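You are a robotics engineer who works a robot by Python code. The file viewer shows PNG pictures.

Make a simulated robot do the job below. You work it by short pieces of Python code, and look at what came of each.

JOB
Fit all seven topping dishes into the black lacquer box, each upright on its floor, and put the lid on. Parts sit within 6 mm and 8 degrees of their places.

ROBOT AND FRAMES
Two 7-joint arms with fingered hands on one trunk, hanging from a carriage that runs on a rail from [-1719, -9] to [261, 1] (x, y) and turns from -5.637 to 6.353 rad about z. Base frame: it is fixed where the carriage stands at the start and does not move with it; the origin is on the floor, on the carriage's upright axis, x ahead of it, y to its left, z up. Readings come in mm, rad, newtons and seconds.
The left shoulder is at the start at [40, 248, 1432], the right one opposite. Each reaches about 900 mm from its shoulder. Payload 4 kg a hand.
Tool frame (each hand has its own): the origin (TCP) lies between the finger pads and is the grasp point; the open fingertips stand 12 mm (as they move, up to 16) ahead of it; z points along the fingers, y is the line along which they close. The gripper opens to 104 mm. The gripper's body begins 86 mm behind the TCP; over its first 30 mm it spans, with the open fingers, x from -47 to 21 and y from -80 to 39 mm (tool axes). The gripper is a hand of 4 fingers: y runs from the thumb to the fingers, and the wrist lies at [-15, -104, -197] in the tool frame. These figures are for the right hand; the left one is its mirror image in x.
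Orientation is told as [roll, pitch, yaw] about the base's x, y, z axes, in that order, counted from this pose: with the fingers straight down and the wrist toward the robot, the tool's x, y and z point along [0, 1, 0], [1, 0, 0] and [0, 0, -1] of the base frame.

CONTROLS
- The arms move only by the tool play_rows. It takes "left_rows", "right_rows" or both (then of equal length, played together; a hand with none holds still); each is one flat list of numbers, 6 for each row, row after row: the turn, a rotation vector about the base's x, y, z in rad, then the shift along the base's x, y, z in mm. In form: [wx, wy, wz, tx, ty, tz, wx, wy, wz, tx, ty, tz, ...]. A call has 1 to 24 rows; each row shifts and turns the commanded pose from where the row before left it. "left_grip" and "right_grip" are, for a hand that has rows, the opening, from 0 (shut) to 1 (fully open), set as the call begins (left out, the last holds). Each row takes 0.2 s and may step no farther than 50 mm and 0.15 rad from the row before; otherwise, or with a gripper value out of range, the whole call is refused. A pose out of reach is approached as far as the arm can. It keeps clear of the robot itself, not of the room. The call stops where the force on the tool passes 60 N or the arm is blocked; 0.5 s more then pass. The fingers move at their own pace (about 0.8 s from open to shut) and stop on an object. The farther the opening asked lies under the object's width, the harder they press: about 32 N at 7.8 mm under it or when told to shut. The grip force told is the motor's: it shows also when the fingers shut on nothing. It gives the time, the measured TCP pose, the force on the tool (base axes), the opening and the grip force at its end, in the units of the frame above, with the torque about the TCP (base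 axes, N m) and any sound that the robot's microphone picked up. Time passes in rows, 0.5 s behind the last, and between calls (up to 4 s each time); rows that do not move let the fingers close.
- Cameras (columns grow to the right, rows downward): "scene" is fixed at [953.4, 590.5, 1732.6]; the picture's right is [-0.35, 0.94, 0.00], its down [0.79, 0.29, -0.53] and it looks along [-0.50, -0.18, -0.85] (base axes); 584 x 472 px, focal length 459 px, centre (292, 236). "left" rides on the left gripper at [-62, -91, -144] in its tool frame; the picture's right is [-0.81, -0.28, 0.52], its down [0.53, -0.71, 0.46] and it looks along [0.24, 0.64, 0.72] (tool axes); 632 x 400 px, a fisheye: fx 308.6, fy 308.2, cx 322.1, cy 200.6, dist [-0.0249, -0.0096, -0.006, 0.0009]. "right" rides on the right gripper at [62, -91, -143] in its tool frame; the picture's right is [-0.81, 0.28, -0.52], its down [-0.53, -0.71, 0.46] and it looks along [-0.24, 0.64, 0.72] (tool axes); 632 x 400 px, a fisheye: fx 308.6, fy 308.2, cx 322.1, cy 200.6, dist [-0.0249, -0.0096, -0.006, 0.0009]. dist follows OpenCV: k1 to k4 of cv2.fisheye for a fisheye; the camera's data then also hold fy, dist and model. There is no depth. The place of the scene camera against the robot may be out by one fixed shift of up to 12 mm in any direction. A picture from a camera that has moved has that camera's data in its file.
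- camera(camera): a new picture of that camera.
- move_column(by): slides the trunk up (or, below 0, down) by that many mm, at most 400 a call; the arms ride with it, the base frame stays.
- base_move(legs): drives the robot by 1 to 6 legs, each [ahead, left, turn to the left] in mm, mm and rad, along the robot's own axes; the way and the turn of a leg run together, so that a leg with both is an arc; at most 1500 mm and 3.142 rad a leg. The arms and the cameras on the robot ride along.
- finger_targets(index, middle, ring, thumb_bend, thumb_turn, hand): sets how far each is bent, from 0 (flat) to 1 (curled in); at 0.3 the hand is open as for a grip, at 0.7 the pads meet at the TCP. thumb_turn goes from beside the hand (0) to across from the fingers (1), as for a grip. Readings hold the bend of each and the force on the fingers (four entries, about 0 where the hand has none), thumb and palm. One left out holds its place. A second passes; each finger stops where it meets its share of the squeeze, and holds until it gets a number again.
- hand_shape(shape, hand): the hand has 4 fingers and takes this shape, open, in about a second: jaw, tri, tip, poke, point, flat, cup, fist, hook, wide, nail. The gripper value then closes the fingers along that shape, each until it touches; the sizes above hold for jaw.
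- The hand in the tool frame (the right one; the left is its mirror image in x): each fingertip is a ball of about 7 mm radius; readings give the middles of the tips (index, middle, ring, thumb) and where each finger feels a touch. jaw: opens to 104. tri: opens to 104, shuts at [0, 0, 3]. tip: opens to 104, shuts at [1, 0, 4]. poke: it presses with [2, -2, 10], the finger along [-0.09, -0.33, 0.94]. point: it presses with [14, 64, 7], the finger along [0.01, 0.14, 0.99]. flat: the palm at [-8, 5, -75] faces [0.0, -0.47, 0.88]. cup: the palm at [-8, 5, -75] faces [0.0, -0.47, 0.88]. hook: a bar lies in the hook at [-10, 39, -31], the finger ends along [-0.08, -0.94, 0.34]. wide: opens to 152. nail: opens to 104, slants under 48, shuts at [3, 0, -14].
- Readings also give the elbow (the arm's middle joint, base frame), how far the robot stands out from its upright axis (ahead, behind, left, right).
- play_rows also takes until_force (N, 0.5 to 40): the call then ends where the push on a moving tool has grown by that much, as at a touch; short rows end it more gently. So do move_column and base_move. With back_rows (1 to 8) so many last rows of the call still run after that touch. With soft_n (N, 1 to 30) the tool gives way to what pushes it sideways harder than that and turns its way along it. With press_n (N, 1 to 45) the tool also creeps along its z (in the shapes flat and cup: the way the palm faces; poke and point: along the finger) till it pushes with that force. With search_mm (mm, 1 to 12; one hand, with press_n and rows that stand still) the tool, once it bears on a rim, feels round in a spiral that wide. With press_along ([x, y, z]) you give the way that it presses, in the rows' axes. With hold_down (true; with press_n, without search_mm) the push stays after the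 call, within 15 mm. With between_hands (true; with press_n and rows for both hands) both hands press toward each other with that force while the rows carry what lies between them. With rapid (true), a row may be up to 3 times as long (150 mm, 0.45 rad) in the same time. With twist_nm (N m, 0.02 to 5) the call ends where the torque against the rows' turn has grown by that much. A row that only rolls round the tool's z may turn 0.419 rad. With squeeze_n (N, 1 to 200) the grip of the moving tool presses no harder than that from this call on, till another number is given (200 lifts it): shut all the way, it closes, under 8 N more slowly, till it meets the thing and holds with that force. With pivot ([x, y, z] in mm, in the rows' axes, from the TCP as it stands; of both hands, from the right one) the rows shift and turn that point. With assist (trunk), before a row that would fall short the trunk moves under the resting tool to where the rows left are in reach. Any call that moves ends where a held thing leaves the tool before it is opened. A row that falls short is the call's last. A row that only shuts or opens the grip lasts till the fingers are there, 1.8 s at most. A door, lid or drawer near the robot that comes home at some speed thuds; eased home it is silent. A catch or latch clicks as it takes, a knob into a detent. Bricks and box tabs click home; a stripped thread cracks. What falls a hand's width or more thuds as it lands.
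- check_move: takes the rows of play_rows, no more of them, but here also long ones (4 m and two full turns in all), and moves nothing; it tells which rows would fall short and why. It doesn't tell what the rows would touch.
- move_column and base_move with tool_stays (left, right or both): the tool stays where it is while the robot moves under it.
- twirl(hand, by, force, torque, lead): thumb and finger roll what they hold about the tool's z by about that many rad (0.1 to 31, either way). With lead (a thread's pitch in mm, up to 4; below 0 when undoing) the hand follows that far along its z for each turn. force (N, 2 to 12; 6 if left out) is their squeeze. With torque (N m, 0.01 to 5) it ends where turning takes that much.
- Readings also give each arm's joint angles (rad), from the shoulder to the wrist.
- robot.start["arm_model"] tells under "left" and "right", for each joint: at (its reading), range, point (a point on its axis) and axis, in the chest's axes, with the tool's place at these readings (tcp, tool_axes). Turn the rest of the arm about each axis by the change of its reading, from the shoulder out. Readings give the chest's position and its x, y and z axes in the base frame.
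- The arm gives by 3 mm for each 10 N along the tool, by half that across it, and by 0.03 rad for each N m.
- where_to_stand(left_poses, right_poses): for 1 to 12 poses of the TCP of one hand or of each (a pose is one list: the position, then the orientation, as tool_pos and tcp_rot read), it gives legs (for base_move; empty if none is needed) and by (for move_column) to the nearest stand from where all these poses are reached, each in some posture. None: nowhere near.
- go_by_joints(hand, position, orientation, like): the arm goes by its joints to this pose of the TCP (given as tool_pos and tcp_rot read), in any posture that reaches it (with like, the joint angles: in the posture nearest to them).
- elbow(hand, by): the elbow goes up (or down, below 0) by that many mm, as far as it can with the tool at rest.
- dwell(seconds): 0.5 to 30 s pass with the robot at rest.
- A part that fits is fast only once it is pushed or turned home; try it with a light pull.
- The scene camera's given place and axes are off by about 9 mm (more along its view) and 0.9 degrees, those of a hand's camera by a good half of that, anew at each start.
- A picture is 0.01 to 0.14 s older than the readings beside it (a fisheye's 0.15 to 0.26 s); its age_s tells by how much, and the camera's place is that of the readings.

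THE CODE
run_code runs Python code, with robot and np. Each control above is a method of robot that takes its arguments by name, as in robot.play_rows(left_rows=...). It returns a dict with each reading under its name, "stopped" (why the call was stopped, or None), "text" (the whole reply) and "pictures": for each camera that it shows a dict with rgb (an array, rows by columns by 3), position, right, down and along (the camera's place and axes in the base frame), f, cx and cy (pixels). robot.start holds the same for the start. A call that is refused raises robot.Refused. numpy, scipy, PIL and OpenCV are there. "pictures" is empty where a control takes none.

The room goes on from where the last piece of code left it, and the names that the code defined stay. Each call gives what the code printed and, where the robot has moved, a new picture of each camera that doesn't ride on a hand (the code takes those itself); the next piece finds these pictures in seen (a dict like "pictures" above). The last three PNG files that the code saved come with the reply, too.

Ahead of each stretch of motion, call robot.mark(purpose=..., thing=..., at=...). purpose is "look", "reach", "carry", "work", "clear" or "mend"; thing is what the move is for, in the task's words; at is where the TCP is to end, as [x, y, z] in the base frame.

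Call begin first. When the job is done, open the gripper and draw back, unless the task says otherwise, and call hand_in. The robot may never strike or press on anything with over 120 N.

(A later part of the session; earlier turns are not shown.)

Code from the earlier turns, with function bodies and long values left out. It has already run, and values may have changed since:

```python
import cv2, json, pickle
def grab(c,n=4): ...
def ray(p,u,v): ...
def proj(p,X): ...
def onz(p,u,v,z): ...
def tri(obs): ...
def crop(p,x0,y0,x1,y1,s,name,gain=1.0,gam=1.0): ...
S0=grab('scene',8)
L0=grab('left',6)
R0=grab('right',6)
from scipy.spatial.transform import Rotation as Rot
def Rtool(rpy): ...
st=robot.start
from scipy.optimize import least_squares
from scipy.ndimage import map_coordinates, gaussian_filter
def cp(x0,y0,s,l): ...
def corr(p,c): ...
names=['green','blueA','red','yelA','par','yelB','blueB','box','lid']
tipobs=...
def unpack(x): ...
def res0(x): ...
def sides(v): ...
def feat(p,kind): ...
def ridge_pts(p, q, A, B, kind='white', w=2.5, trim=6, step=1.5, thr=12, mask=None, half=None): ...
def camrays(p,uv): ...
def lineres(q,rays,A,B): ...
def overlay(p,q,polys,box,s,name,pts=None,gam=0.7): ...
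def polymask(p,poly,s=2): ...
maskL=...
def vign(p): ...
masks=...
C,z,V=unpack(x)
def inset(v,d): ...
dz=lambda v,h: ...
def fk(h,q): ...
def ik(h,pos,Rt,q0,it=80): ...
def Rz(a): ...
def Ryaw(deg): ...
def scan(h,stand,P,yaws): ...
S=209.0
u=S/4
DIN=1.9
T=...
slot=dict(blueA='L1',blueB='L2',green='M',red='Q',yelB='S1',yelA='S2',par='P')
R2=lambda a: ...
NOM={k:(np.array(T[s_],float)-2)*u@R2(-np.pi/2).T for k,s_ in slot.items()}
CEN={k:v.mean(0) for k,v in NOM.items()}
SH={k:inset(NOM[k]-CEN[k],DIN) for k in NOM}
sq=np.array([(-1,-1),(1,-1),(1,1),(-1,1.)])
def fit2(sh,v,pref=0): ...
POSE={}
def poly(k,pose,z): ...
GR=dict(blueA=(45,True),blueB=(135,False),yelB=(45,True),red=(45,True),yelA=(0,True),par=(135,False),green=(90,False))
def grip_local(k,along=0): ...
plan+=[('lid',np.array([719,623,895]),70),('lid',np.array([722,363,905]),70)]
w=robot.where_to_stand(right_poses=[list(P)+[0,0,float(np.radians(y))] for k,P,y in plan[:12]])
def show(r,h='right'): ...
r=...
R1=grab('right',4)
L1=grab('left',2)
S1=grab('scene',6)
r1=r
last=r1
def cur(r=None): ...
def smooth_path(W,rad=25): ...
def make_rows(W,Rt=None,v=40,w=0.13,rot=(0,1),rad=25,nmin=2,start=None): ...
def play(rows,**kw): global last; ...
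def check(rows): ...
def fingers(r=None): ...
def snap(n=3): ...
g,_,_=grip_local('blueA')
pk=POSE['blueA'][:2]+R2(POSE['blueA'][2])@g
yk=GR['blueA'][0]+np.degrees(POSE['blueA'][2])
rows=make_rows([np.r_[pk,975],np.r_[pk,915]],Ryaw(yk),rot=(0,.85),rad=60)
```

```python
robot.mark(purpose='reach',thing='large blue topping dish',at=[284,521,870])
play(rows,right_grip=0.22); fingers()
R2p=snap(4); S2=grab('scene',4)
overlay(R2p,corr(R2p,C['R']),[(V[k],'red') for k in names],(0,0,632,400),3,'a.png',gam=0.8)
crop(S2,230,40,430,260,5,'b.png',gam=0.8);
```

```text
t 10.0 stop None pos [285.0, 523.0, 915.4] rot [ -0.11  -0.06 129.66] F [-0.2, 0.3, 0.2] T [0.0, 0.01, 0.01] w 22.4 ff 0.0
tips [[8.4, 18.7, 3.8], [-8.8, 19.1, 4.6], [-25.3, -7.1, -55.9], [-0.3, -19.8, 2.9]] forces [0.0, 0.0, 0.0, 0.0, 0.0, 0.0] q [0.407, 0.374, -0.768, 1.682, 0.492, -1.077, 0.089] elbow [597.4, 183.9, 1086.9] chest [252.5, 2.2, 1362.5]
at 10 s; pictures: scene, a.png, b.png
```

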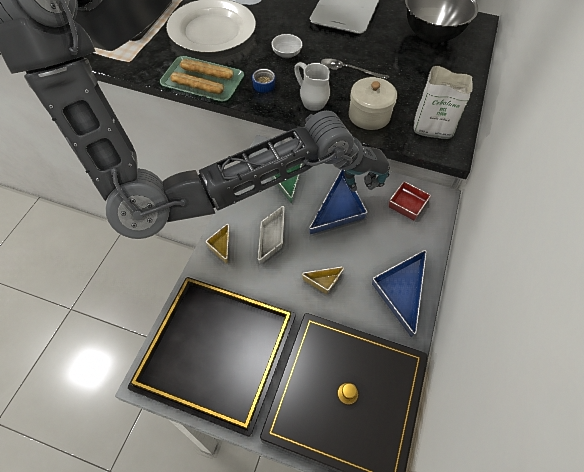

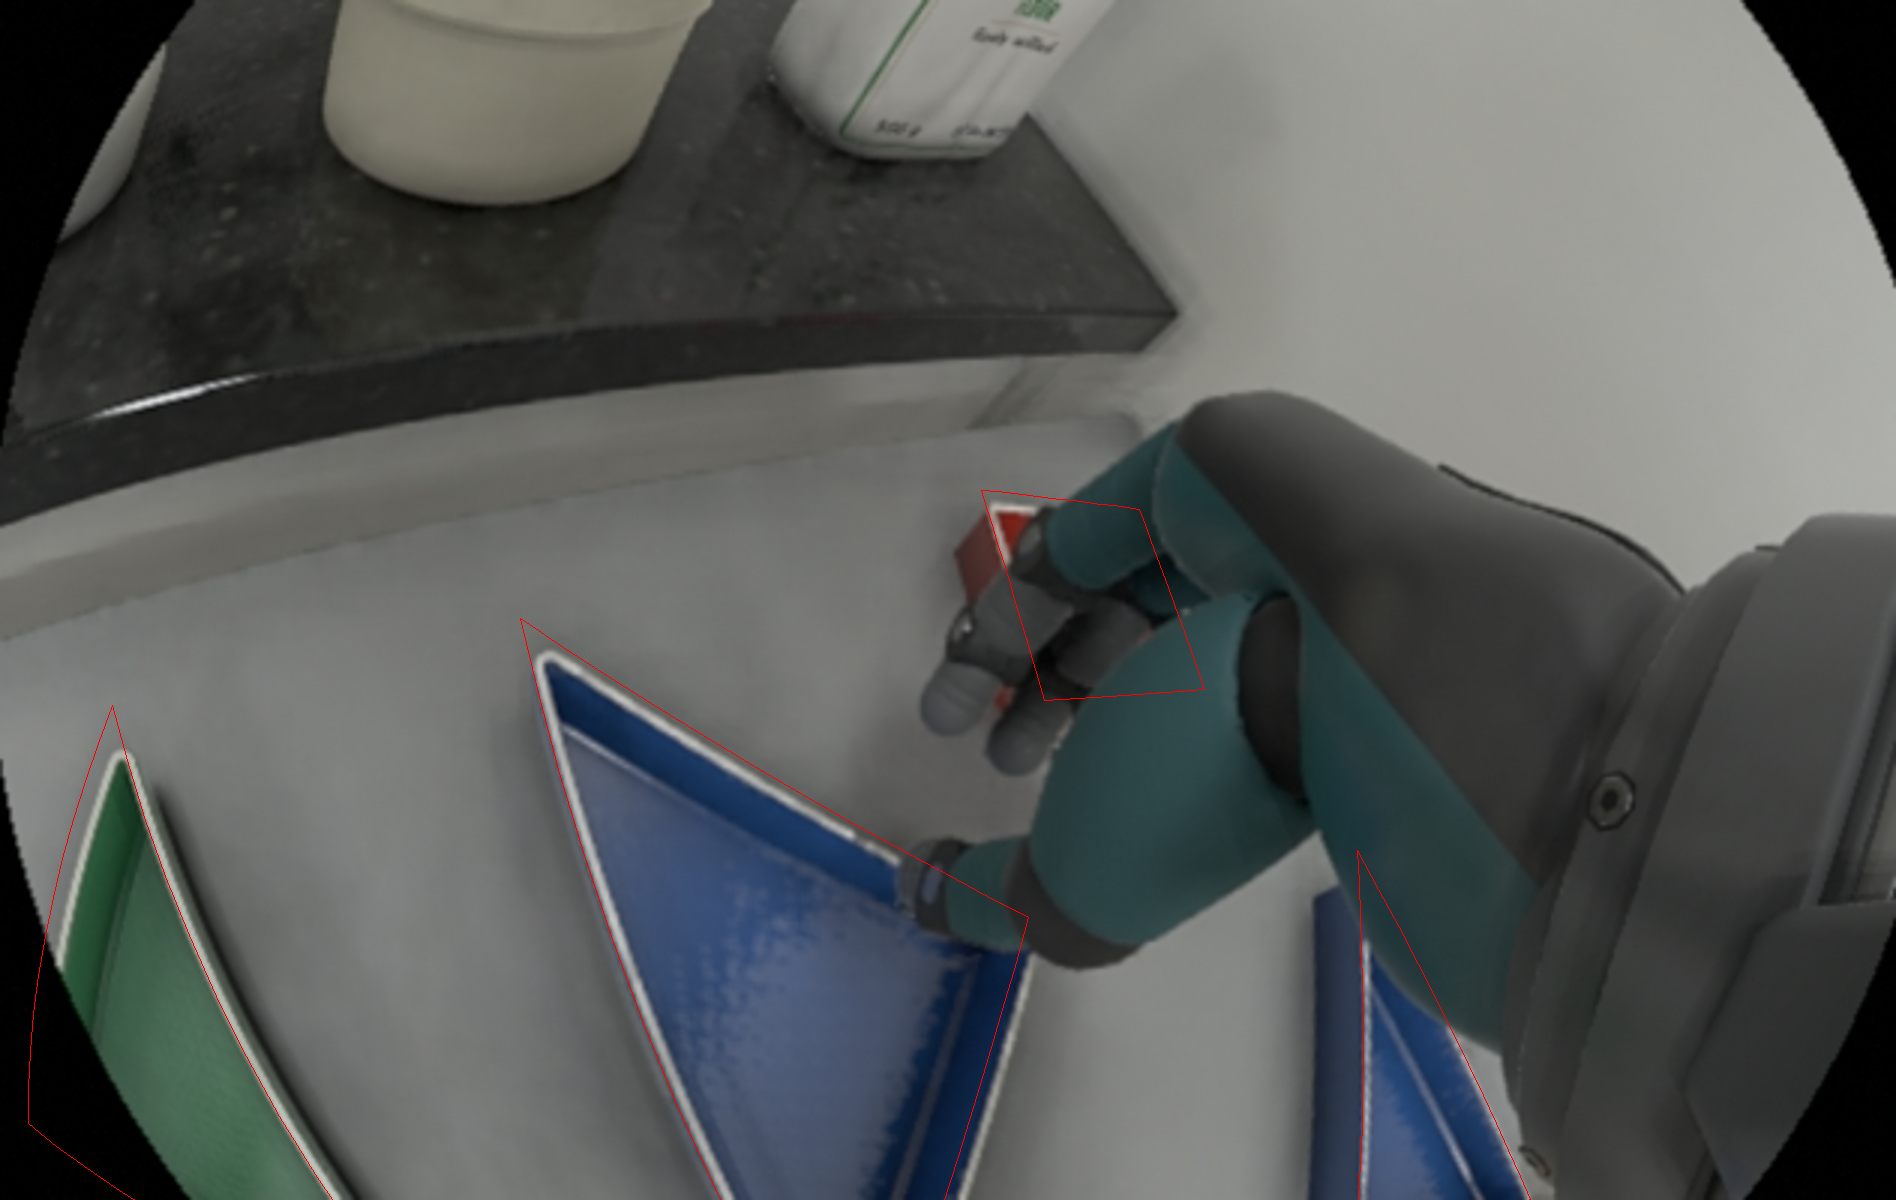

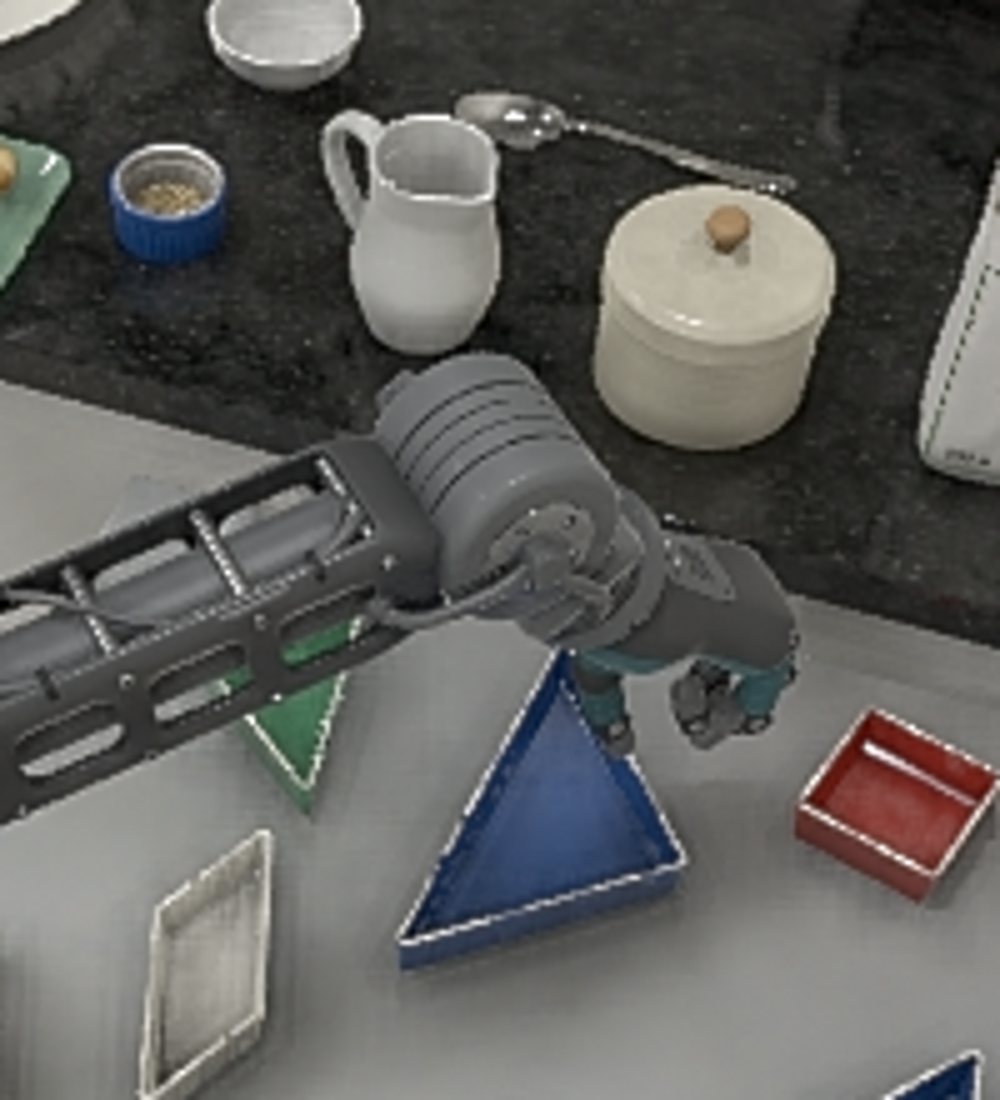

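```python
DISH=names[:7]
def shapes(Sv,din,bx,ld):
    o={k:inset((NOM[k]-CEN[k])*Sv/209.,din) for k in DISH}; o['box']=sq*bx/2; o['lid']=sq*ld/2; return o
PAR={'cS':C['S'].copy(),'cL':C['L'].copy(),'cR':C['R'].copy(),'shape':np.array([209,1.9,218.8,213.85]),'z':np.array([875.9,877.2,881.8,882.5]),'base':np.zeros(3)}
PRI={'cS':(0,np.array([9,9,12,12,12,12.])),'cL':(0,np.array([3,3,4,6,6,6.])),'cR':(0,np.array([3,3,4,6,6,6.])),'base':(0,np.array([1.5,1.5,2.])),'z':(np.array([876,877,882,882.5]),np.array([20,20,20,20.]))}
for k in names: PAR[k+'@0']=POSE[k].copy()
STATE={k:k+'@0' for k in names}; INBOX=set()
VIEWS=[]; TIPS=[]
def vcam(v,P):
    q=corr(v['p'],P['c'+v['c']])
    if v['c']!='S':
        n=P[v['id']]; o=v['o']; Rn=Rot.from_rotvec(n[3:]*1e-3).as_matrix(); t=n[:3]
        q['position']=o+Rn@(q['position']-o)+t
        for a in('right','down','along'): q[a]=Rn@q[a]
        if v.get('pre'):
            b=P['base']; Rb=Rz(b[2]*1e-3); q['position']=Rb@q['position']+[b[0],b[1],0]
            for a in('right','down','along'): q[a]=Rb@q[a]
    return q
def opoly(sid,P,sh):
    k=sid.split('@')[0]; ps=P[sid]
    if len(ps)==6:
        return np.c_[sh[k],np.zeros(len(sh[k]))]@(Rot.from_rotvec([ps[4],ps[5],0]).as_matrix()@Rz(ps[2])).T+[ps[0],ps[1],ps[3]]
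    z=P['z'][1] if k=='box' else P['z'][2] if k=='lid' else P['z'][3] if sid in INBOX else P['z'][0]
    return np.c_[sh[k]@R2(ps[2]).T+ps[:2],np.full(len(sh[k]),z)]
def edge_obs(p,q,A,B,k,w,mask):
    kind='gold' if k in('box','lid') else 'white'
    pts=ridge_pts(p,q,A,B,kind,w=w,mask=mask,half=3.6 if k=='box' else 1.6,trim=10,thr=14 if k!='par' else 8)
    if len(pts)<6: return None
    if kind=='white':
        ok=map_coordinates(feat(p,'white'),[pts[:,1],pts[:,0]],order=1)>115; pts=pts[ok]
        if len(pts)<6: return None
    rays=camrays(q,pts); best=None; rs=np.random.RandomState(0)
    for t in range(40):
        i,j=rs.choice(len(rays),2,replace=False); n=np.cross(rays[i],rays[j]); n/=np.linalg.norm(n)+1e-12
        inl=np.abs(rays@n)*q['f']<0.3
        if best is None or inl.sum()>best.sum(): best=inl
    if best.sum()<6 or best.sum()<0.45*len(rays): return None
    rr=rays[best]; n=np.linalg.svd(rr)[2][2]; m=len(rr)
    e=rr[[int(m*.15),min(m-1,int(m*.85))]]; e=e-np.outer(e@n,n); e/=np.linalg.norm(e,axis=1)[:,None]
    return dict(rays=e,n=m,pts=pts[best],sig=np.hypot(0.2 if k!='par' else .45,0.8/np.sqrt(m)))
def detect(v,w=2.0,objs=None):
    sh=shapes(*PAR['shape']); q=vcam(v,PAR); v['obs']=[]
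    for sid in v['objs']:
        k=sid.split('@')[0]; W=opoly(sid,PAR,sh)
        for i in range(len(W)):
            if (sid,i) in v.get('skip',()): continue
            A,B=W[i],W[(i+1)%len(W)]
            if min((A-q['position'])@q['along'],(B-q['position'])@q['along'])<10: continue
            o=edge_obs(v['p'],q,A,B,k,w,v['mask'])
            if o: o.update(sid=sid,i=i); v['obs'].append(o)
def addview(p,c,mask=None,objs=None,pre=False,o=None):
    v=dict(p=p,c=c,id='v%d'%len(VIEWS),mask=mask,objs=list(objs or STATE.values()),pre=pre,obs=[])
    if c!='S':
        v['o']=np.array(o if o is not None else p['tool'][0]); PAR[v['id']]=np.zeros(6); PRI[v['id']]=(0,np.array([.5,.5,.5,1.5,1.5,1.5]))
    VIEWS.append(v); return v
def resid(P,views,keys):
    sh=shapes(*P['shape']); r=[]; cache={}
    for v in views:
        q=vcam(v,P)
        for o in v['obs']:
            if o['sid'] not in cache: cache[o['sid']]=opoly(o['sid'],P,sh)
            W=cache[o['sid']]; r.append(lineres(q,o['rays'],W[o['i']],W[(o['i']+1)%len(W)])/o['sig'])
        for X,a,sg in v.get('tips',[]): r.append((proj(q,X)[0]-a)/sg)
        for X,a,sg in v.get('owntips',[]): r.append((proj(corr(v['p'],P['c'+v['c']]),X)[0]-a)/sg)
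    for k in keys:
        if k in PRI: r.append((P[k]-PRI[k][0])/PRI[k][1])
    return np.concatenate(r)
def solve(keys=None,views=None,verbose=False):
    views=views or VIEWS; keys=list(keys or PAR.keys()); ix=np.r_[0,np.cumsum([len(PAR[k]) for k in keys])]
    def mk(x):
        P=dict(PAR)
        for k,a,b in zip(keys,ix,ix[1:]): P[k]=x[a:b]
        return P
    dep=[set(['c'+v['c'],v['id'],'shape','z']+(['base'] if v.get('pre') else [])+[o['sid'] for o in v['obs']]) for v in views]
    views=[v for v in views if v['obs'] or v.get('tips') or v.get('owntips')]; dep=[set(['c'+v['c'],v['id'],'shape','z']+(['base'] if v.get('pre') else [])+[o['sid'] for o in v['obs']]) for v in views]
    x=np.concatenate([PAR[k] for k in keys]).astype(float); xi=x.copy()
    pm=np.concatenate([np.broadcast_to(PRI[k][0],PAR[k].shape) if k in PRI else PAR[k] for k in keys]); ps=np.concatenate([PRI[k][1] if k in PRI else np.full(len(PAR[k]),1e3) for k in keys])
    for it in range(8):
        P=mk(x); H=np.diag(1/ps**2); gv=(x-pm)/ps**2; tot=[]
        for v,dp in zip(views,dep):
            r=resid(P,[v],[]); cols=[j for k,a,b in zip(keys,ix,ix[1:]) if k in dp for j in range(a,b)]
            J=np.zeros((len(r),len(cols)))
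            for n_,j in enumerate(cols):
                y=x.copy(); y[j]+=1e-4; J[:,n_]=(resid(mk(y),[v],[])-r)/1e-4
            wt=1/np.sqrt(1+(r/1.5)**2) if it<3 else 1/(1+(r/2.5)**2)
            H[np.ix_(cols,cols)]+=J.T@(J*wt[:,None]); gv[cols]+=J.T@(r*wt); tot.append(r)
        d=np.linalg.solve(H,gv); x=x-d
        if it>3 and np.abs(d).max()<0.02: break
    P=mk(x); sd=np.sqrt(np.diag(np.linalg.inv(H)))
    for k in keys: PAR[k]=P[k].copy()
    SD={k:sd[a:b] for k,a,b in zip(keys,ix,ix[1:])}
    if verbose: print('rms',[(v['id'],len(v['obs']),round(float(np.sqrt(np.mean(r**2))),2)) for v,r in zip(views,tot)])
    return SD
def draw(v,name,box=None,s=3,gam=0.8,extra=[]):
    sh=shapes(*PAR['shape']); H,W=v['p']['img'].shape[:2]; q=vcam(v,PAR)
    pts=np.concatenate([o['pts'] for o in v['obs']]) if v['obs'] else None
    pl=[opoly(sid,PAR,sh) for sid in v['objs']]; pl=[(W_,'red') for W_ in pl if ((W_-q['position'])@q['along']).min()>0]
    return overlay(v['p'],q,pl+extra,box or (0,0,W,H),s,name,pts=pts,gam=gam)
def ballfit(p,c0,rad,angs):
    g=p['img'].mean(2); c=np.array(c0,float)
    for it in range(3):
        E=[]
        for a in np.radians(angs):
            d=np.array([np.cos(a),np.sin(a)]); ss=np.arange(rad-3,rad+3,.1); pr=map_coordinates(gaussian_filter(g,.6),[(c[1]+ss*d[1]),(c[0]+ss*d[0])],order=3)
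            E.append(c+d*ss[np.argmax(np.abs(np.gradient(pr)))])
        E=np.array(E); s_=least_squares(lambda x:np.r_[np.linalg.norm(E-x[:2],axis=1)-x[2],(x[2]-rad)*1.0],np.r_[c,rad],loss='soft_l1',f_scale=.3); c=s_.x[:2]
    return c,s_.x[2]
handbody=polymask(R2p,[(1170,410),(1270,375),(1680,560),(1896,490),(1896,1200),(1500,1200),(1480,1060),(1320,880),(1100,985),(1010,960),(1020,800),(1130,640)],3)|masks['R']
vS0=addview(S0,'S'); vS0['tips']=[(X,np.array(a),1.2) for c,X,a in tipobs]
vL0=addview(L0,'L',maskL,pre=True,o=st['left_tool_pos']); vR0=addview(R0,'R',masks['R'],pre=True,o=st['right_tool_pos'])
vR1=addview(R1,'R',handbody); vL1=addview(L1,'L',maskL,o=r1['left_tool_pos']); vR2=addview(R2p,'R',handbody)
Tw=R2p['tips']@R2p['tool'][1].T+R2p['tool'][0]; vR2['owntips']=[]
for i,c0,an in [(0,(953/3,701/3),np.arange(60,240,10)),(1,(1018/3,745/3),np.arange(50,200,10))]:
    rad=7/np.linalg.norm(Tw[i]-R2p['position'])*308; c,rr=ballfit(R2p,c0,rad,an); print('ball',c,rr,rad,'nominal',proj(R2p,Tw[i]),'corr',proj(corr(R2p,PAR['cR']),Tw[i]))
    vR2['owntips'].append((Tw[i],c,0.8))
for v in VIEWS[:3]: detect(v,1.5)
for w in (8,3,1.5):
    for v in VIEWS[3:]: detect(v,w)
    SD=solve(verbose=True)
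def rep(keys):
    for k in keys:
        a=PAR[k].copy(); s_=SD.get(k,a*0).copy()
        if '@' in k:
            for j in ([2,4,5] if len(a)==6 else [2]): a[j]=np.degrees(a[j]); s_[j]=np.degrees(s_[j])
        print(k,a,'+-',s_)
rep(PAR.keys())
draw(vR2,'a.png'); draw(vR1,'b.png',s=2);
```

```text
ball [316.53 234.5 ] 10.685954170360706 11.205844951504323 nominal [[318.21 227.03]] corr [[315.48 231.8 ]]
ball [338.74 247.83] 10.65565629314901 10.850853229841738 nominal [[339.59 240.58]] corr [[336.45 245.02]]
rms [('v0', 31, 0.27), ('v1', 23, 0.4), ('v2', 20, 0.22), ('v3', 11, 0.39), ('v4', 5, 0.41), ('v5', 8, 0.48)]
rms [('v0', 31, 0.27), ('v1', 23, 0.39), ('v2', 20, 0.22), ('v3', 13, 0.35), ('v4', 5, 0.39), ('v5', 8, 0.48)]
rms [('v0', 31, 0.27), ('v1', 23, 0.39), ('v2', 20, 0.22), ('v3', 13, 0.35), ('v4', 5, 0.4), ('v5', 8, 0.48)]
cS [-4.57 -2.73 14.78 -2.22 19.02 -2.73] +- [2.35 2.31 2.09 2.29 2.08 1.95]
cL [-2.04  2.37 -3.22  6.08  8.12  5.42] +- [1.22 0.96 1.11 1.97 2.09 2.02]
cR [ 0.03 -5.84 -3.9  -4.11  5.79  1.97] +- [0.48 0.48 0.82 1.66 1.64 1.81]
shape [209.53   2.07 218.68 213.91] +- [1.11 0.17 0.54 0.59]
z [876.53 877.7  882.3  882.5 ] +- [ 0.92  0.99  1.03 20.  ]
base [ 0.32 -0.2   0.44] +- [1.04 1.01 1.36]
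green@0 [282.51 349.07 -37.61] +- [0.51 0.54 0.16]
blueA@0 [317.7  486.34  84.4 ] +- [0.52 0.64 0.14]
red@0 [249.56 635.4   30.06] +- [0.66 0.88 0.48]
yelA@0 [508.49 275.8  111.65] +- [0.8  0.79 0.32]
par@0 [448.26 369.93 -71.92] +- [0.77 0.71 0.28]
yelB@0 [511.66 511.74 -59.87] +- [0.82 0.91 0.49]
blueB@0 [475.04 673.15   5.05] +- [1.   1.08 0.24]
box@0 [724.9  362.41   0.45] +- [1.15 1.15 0.15]
lid@0 [722.8  622.67   0.45] +- [1.26 1.34 0.18]
v1 [ 0.21  0.18  0.11 -0.55 -0.71  0.15] +- [0.47 0.47 0.48 1.31 1.38 1.3 ]
v2 [-0.18 -0.21 -0.07 -0.83 -0.26  1.06] +- [0.46 0.46 0.46 1.27 1.31 1.27]
v3 [-0.1  -0.82 -0.68 -1.12  1.33 -1.49] +- [0.43 0.4  0.43 1.38 1.24 1.17]
v4 [ 0.12 -0.28 -0.07 -0.71  0.19 -0.92] +- [0.48 0.47 0.48 1.42 1.31 1.3 ]
v5 [-0.25  0.95  1.04  1.08 -0.23 -0.2 ] +- [0.44 0.42 0.4  1.29 1.34 1.2 ]
at 10 s; pictures: a.png, b.png
```

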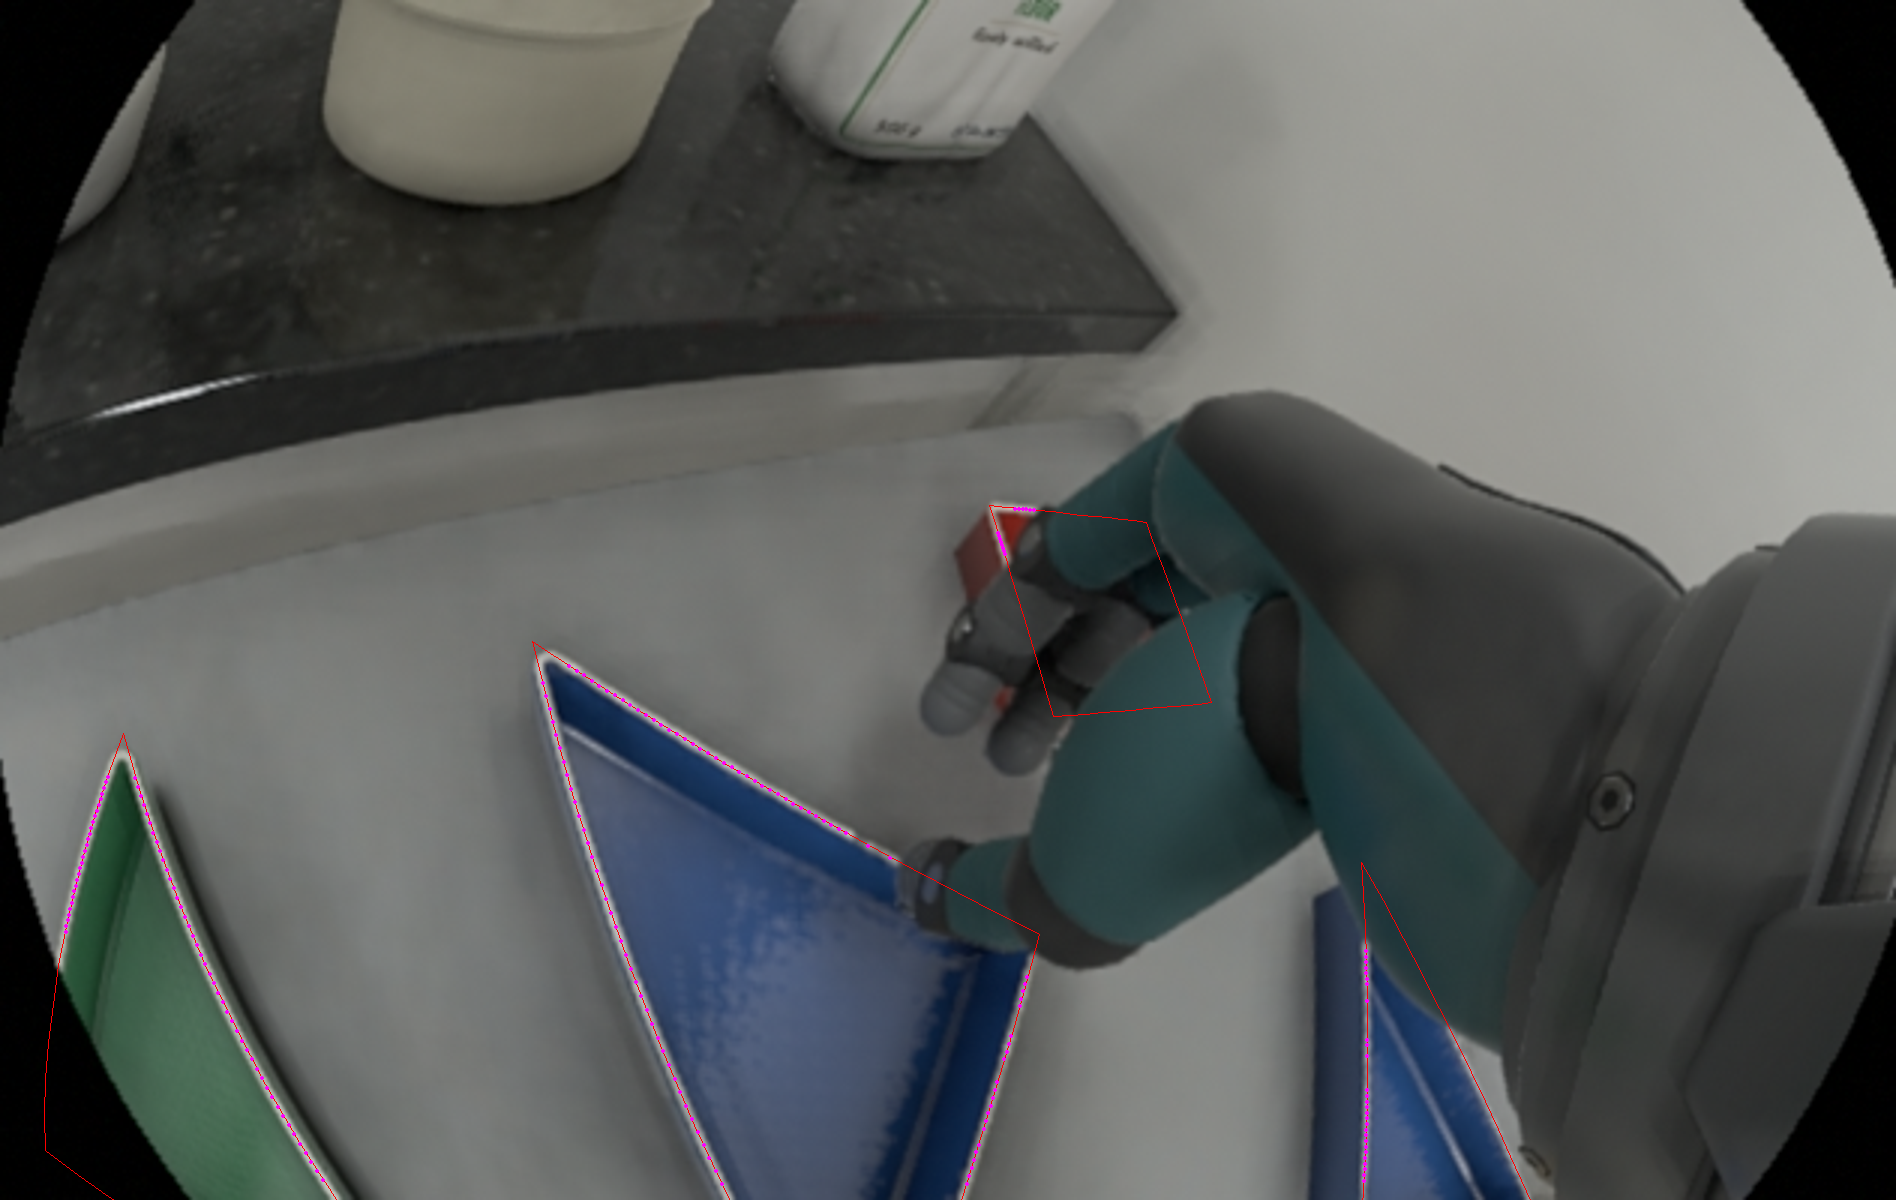

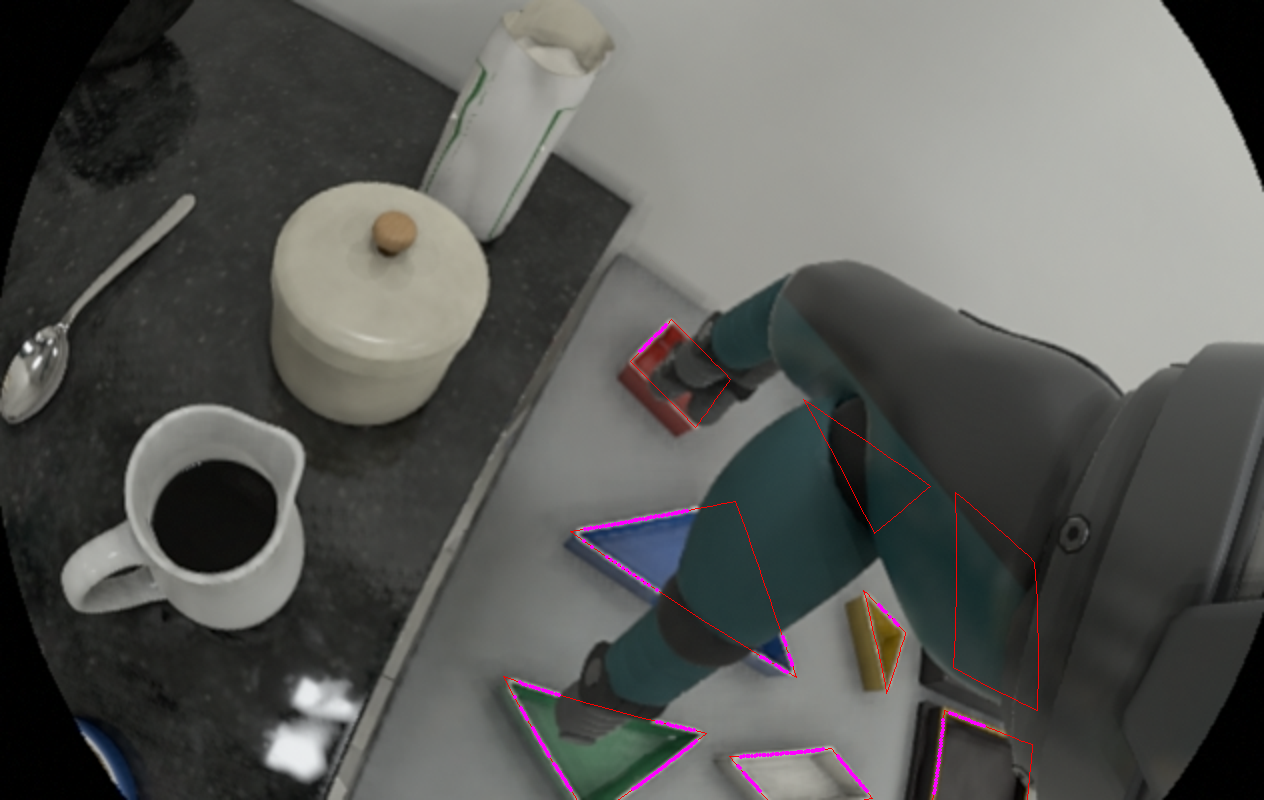

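```python
for v in VIEWS:
    if v['c']!='S': PRI[v['id']]=(0,np.array([.75,.75,.75,1.5,1.5,1.5]))
SD=solve(); rep(['cR','z','shape','blueA@0','box@0','v5'])
def grasp_pose(k,along=0,yoff=0.3):
    global SH
    SH=shapes(*PAR['shape']); ps=PAR[STATE[k]]
    g,_,_=grip_local(k,along); yk=GR[k][0]+np.degrees(ps[2]); y=np.array([np.cos(np.radians(yk)),np.sin(np.radians(yk))])
    return ps[:2]+R2(ps[2])@g+y*yoff,yk
pk,yk=grasp_pose('blueA'); print(pk,yk)
true0=cur()[0]+PAR['v5'][:3]
rows=make_rows([np.r_[pk,871]],Ryaw(yk),v=16,start=(true0,cur()[1]))
play(rows); fingers()
G0=snap(3)
robot.mark(purpose='reach',thing='large blue topping dish',at=[float(pk[0]),float(pk[1]),871])
play(np.zeros((2,6)),right_grip=0.0); fingers()
G1=snap(3)
vG0=addview(G0,'R',handbody); detect(vG0,4); SD=solve(verbose=True); rep(['cR','z','shape','blueA@0',vG0['id']])
draw(vG0,'a.png',s=2)
overlay(G1,corr(G1,PAR['cR']),[(opoly('blueA@0',PAR,SH),'red')],(100,100,500,400),4,'b.png',gam=.8);
```

```text
cR [-0.13 -5.69 -4.15 -2.73  5.68  1.2 ] +- [0.48 0.49 0.91 1.78 1.7  1.93]
z [876.94 878.12 882.75 882.5 ] +- [ 1.06  1.11  1.14 20.  ]
shape [209.59   2.09 218.68 213.84] +- [1.14 0.17 0.6  0.66]
blueA@0 [317.32 486.38  84.48] +- [0.62 0.74 0.15]
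box@0 [724.63 363.08   0.53] +- [1.3  1.22 0.16]
v5 [-0.52  1.16  1.38  0.75 -0.25 -0.18] +- [0.6  0.57 0.54 1.3  1.34 1.2 ]
[287.05 523.13] 129.4759689019532
t 11.4 stop None pos [287.0, 521.1, 869.7] rot [ -0.11  -0.06 129.55] F [-0.4, 0.0, 0.0] T [0.03, 0.03, 0.01] w 22.4 ff 0.0
tips [[8.4, 18.7, 3.8], [-8.8, 19.1, 4.6], [-25.3, -7.1, -55.9], [-0.3, -19.8, 2.9]] forces [0.1, 0.1, 0.0, 0.0, 0.0, 0.0] q [0.375, 0.356, -0.785, 1.58, 0.473, -0.965, 0.059] elbow [589.0, 180.9, 1080.5] chest [252.5, 2.2, 1362.5]
t 12.9 stop None pos [287.0, 520.9, 869.6] rot [ -0.11  -0.06 129.55] F [0.1, -0.1, 0.3] T [0.02, 0.02, 0.01] w 0.1 ff 32.0
tips [[8.1, 4.9, 4.4], [-8.1, 5.9, 2.4], [-24.2, -6.8, -59.2], [-0.2, -8.0, 1.8]] forces [14.8, 14.9, 0.0, 0.0, 29.7, 0.0] q [0.375, 0.356, -0.787, 1.581, 0.473, -0.965, 0.059] elbow [589.0, 180.9, 1080.5] chest [252.5, 2.2, 1362.5]
rms [('v0', 31, 0.26), ('v1', 23, 0.4), ('v2', 20, 0.22), ('v3', 13, 0.32), ('v4', 5, 0.39), ('v5', 8, 0.4), ('v6', 6, 0.22)]
cR [-0.11 -5.78 -4.26 -3.    5.84  1.44] +- [0.47 0.47 0.84 1.65 1.57 1.82]
z [876.1  877.31 881.93 882.5 ] +- [ 0.93  0.99  1.03 20.  ]
shape [209.74   2.07 219.04 214.22] +- [1.05 0.16 0.54 0.6 ]
blueA@0 [317.45 486.56  84.46] +- [0.48 0.66 0.14]
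v6 [-0.04  0.06  0.54  0.1  -0.02 -0.11] +- [0.39 0.38 0.38 1.25 1.43 1.17]
at 13 s; pictures: scene, a.png, b.png
```

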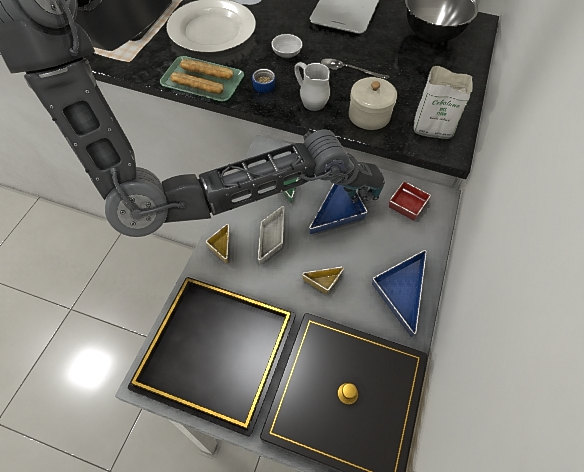

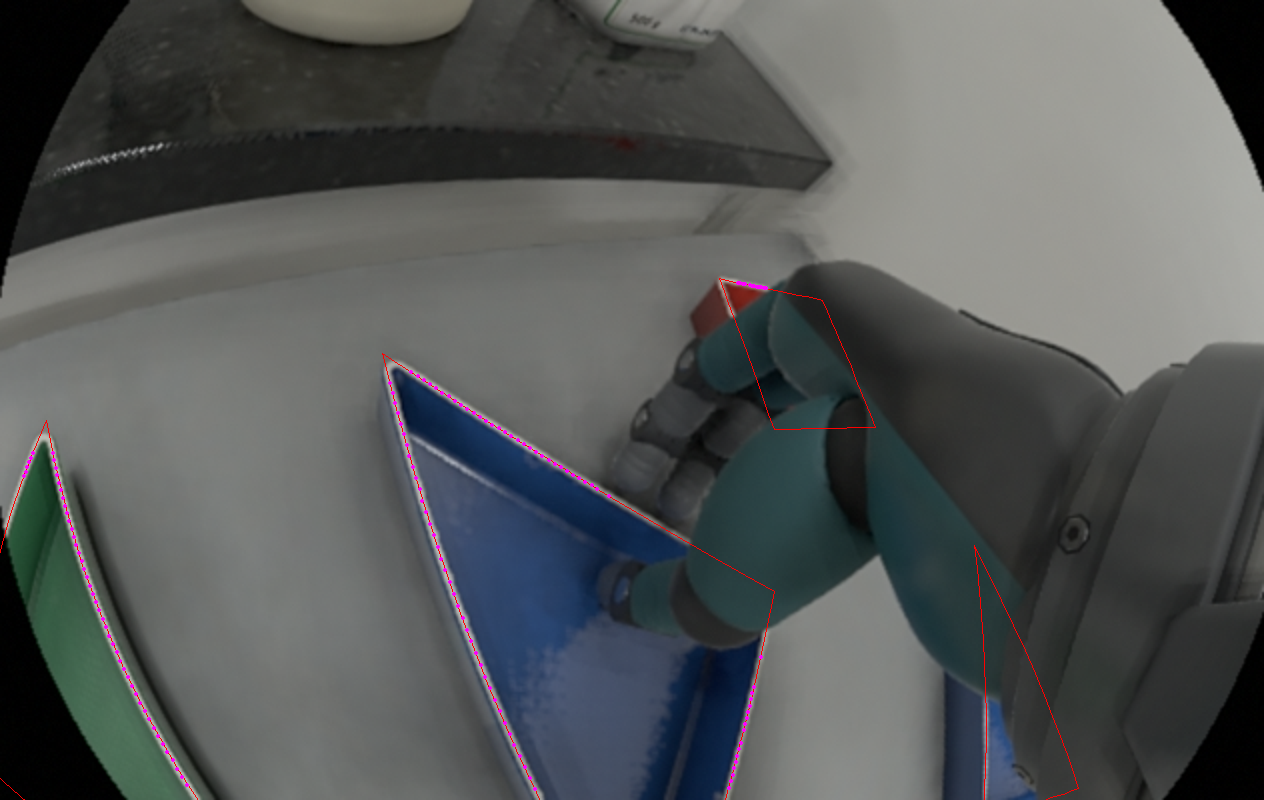

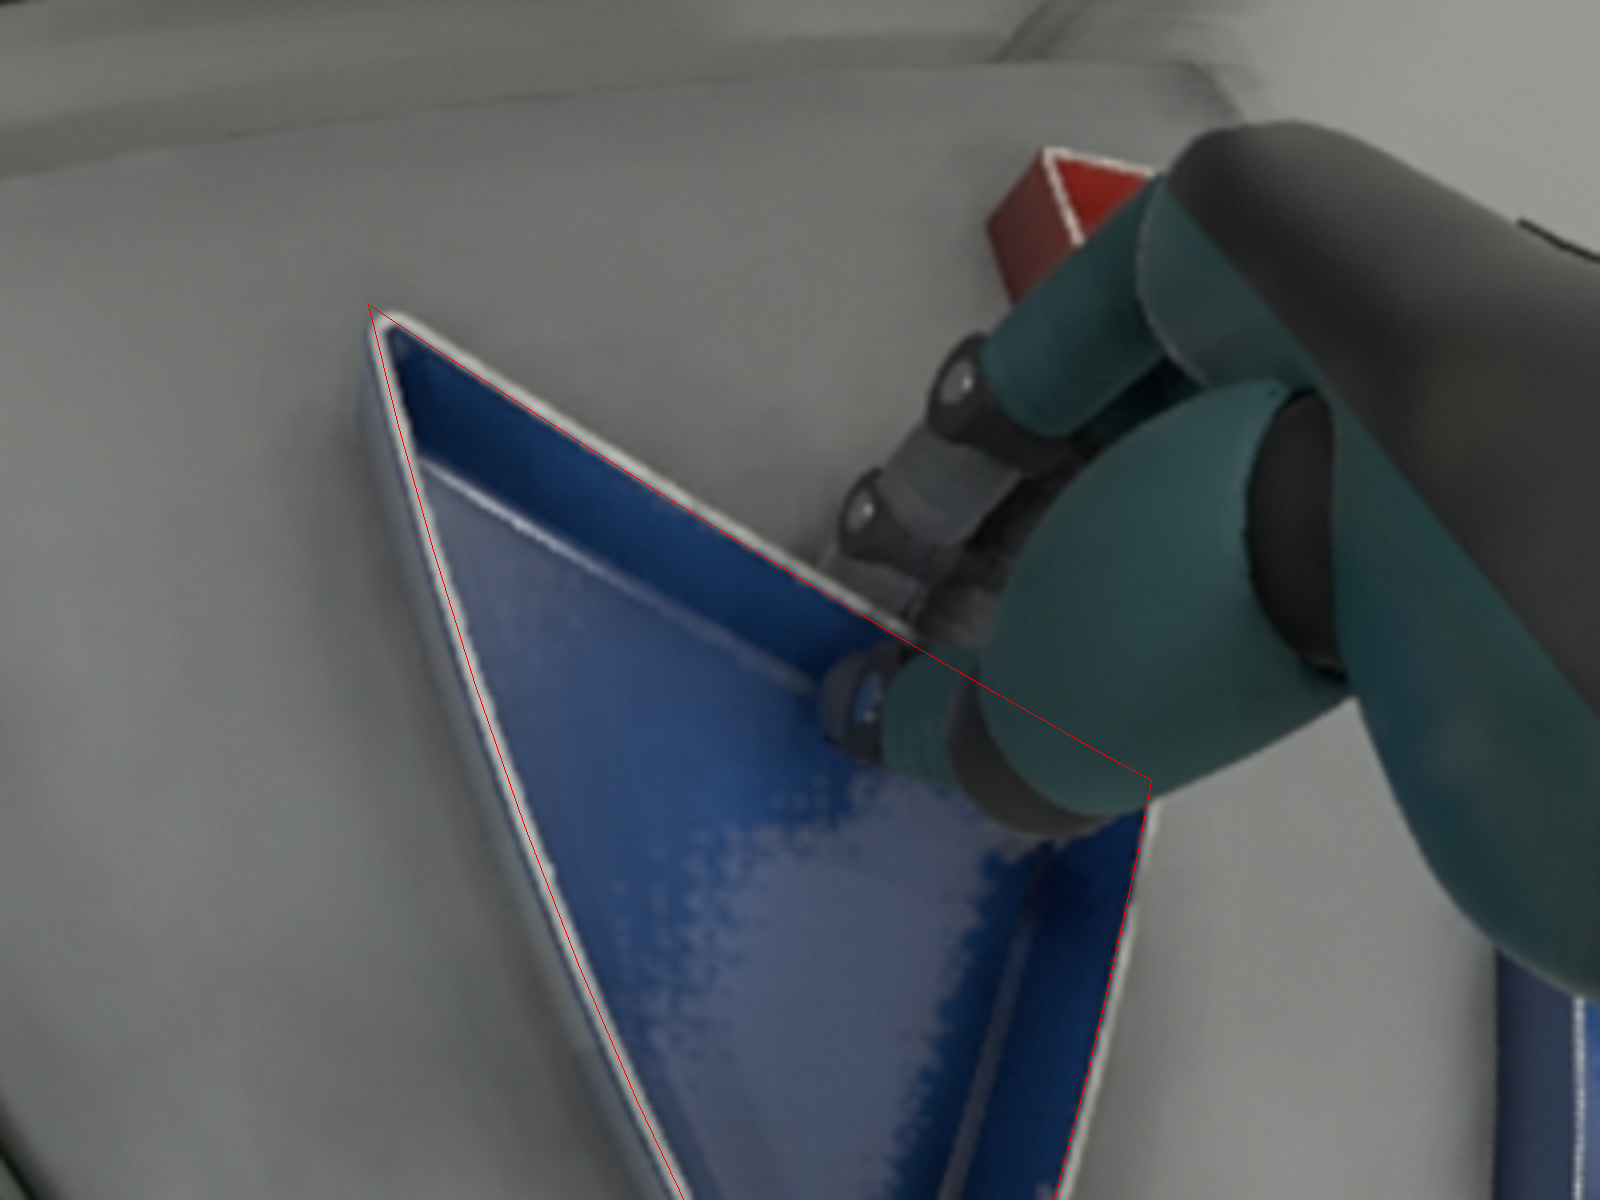

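```python
def pose6_to_Rt(ps): return Rot.from_rotvec([ps[4],ps[5],0]).as_matrix()@Rz(ps[2]),np.array([ps[0],ps[1],ps[3]])
def Rt_to_pose6(R,t):
    z=R[:,2]; ax=np.cross([0,0,1.],z); s_=np.linalg.norm(ax); rv=ax/max(s_,1e-12)*np.arctan2(s_,z[2])
    M=Rot.from_rotvec(-rv).as_matrix()@R
    return np.array([t[0],t[1],np.arctan2(M[1,0],M[0,0]),t[2],rv[0],rv[1]])
def toolof(v):
    n=PAR[v['id']]; return v['p']['tool'][0]+n[:3],Rot.from_rotvec(n[3:]*1e-3).as_matrix()@v['p']['tool'][1]
def inhand_from(v,sid):
    ps=PAR[sid]
    if len(ps)==3: ps=np.r_[ps,PAR['z'][2 if sid.startswith('lid') else 0],0,0]
    R,t=pose6_to_Rt(ps); p,Rc=toolof(v); return Rc.T@R,Rc.T@(t-p)
def armmask(p,r=None,rad=(75,62,58,48)):
    # rough mask of the right arm and hand in the scene picture
    r=r or last; q=corr(p,PAR['cS']); pos,Rc=cur(r); el=np.array(r['right_elbow']); ch=np.array(r['chest position']); ax=np.array(r['chest axes'])
    shd=ch+np.array([40,-248,0])@ax; wr=pos+Rc@[-15,-104,-197]; palm=pos+Rc@[-10,-10,-100]
    m=np.zeros(p['img'].shape[:2],np.uint8)
    for A,B,rr in [(shd,el,62),(el,wr,52),(wr,palm,50),(pos+Rc@[-8,35,-65],palm,35),(pos+Rc@[0,-45,-50],palm,20)]:
        for t in np.linspace(0,1,15):
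            X=A+t*(B-A); uv=proj(q,X)[0]; cv2.circle(m,(int(uv[0]),int(uv[1])),int(rr*459/((X-q['position'])@q['along'])),1,-1)
    return m>0
def look(held=None,ws=(6,3,1.5),free=(),scene=True,nm='a.png'):
    """hand + scene picture, fit of the held thing and of things in free"""
    global SD,HAND
    p=snap(3); objs=[s_ for k,s_ in STATE.items() if k!=held]; keys=[STATE[k] for k in free]
    if held:
        sid='%s@h%d'%(held,len(VIEWS)); pos,Rc=cur(); PAR[sid]=Rt_to_pose6(Rc@HAND[0],pos+Rc@HAND[1]); PRI[sid]=(PAR[sid].copy(),np.array([3,3,.08,4,.1,.1])); objs.append(sid); keys.append(sid)
    v=addview(p,'R',handbody,objs); vs=[v]; keys.append(v['id'])
    if scene:
        ps_=grab('scene',4); vs.append(addview(ps_,'S',armmask(ps_),objs))
    for w in ws:
        detect(v,w)
        if scene: detect(vs[1],max(1.3,w/2.5))
        SD=solve(keys,vs)
    SD=solve(keys,vs,verbose=True); rep(keys)
    if held: HAND=inhand_from(v,sid); inhand_print()
    draw(v,nm,s=2)
    return vs
def inhand_print():
    R,t=HAND; print('in hand: centroid',t,'up axis in tool (deg about x,y)',np.degrees(np.arcsin(R[:2,2])),'x axis angle',round(np.degrees(np.arctan2(R[1,0],R[0,0])),2))
HAND=inhand_from(vG0,'blueA@0'); inhand_print(); HAND0=HAND
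robot.mark(purpose='carry',thing='large blue topping dish',at=[688,397,878])
p0,_=cur(); play(make_rows([p0+[0,0,55]],v=18)); fingers()
vs=look('blueA',ws=(10,5,2,1.5)); draw(vs[1],'b.png',(230,100,430,260),6);
```

```text
in hand: centroid [ -1.5  -46.09  -5.9 ] up axis in tool (deg about x,y) [-0.12  0.06] x axis angle 135.08
t 14.3 stop None pos [286.9, 520.8, 927.0] rot [ -0.06   0.23 129.55] F [0.8, 0.7, -0.7] T [0.05, 0.06, 0.02] w 0.1 ff 31.7
tips [[8.1, 4.9, 4.4], [-8.8, 5.3, 2.7], [-25.6, -3.4, -65.4], [-0.2, -8.0, 1.8]] forces [15.1, 14.8, 0.1, 0.0, 29.7, 0.0] q [0.412, 0.382, -0.756, 1.71, 0.504, -1.107, 0.093] elbow [599.3, 188.9, 1088.3] chest [252.6, 2.1, 1362.5]
rms [('v7', 8, 0.77), ('v8', 29, 0.31)]
blueA@h7 [318.78 487.32  84.02 927.94   4.27   2.83] +- [0.35 0.25 0.18 0.43 0.51 0.43]
v7 [-0.9   1.32 -2.41 -0.43  2.51 -1.47] +- [0.23 0.17 0.22 1.25 1.21 1.01]
in hand: centroid [ -3.18 -47.71  -3.23] up axis in tool (deg about x,y) [ 0.59 -5.25] x axis angle 135.55
at 14 s; pictures: scene, a.png, b.png
```

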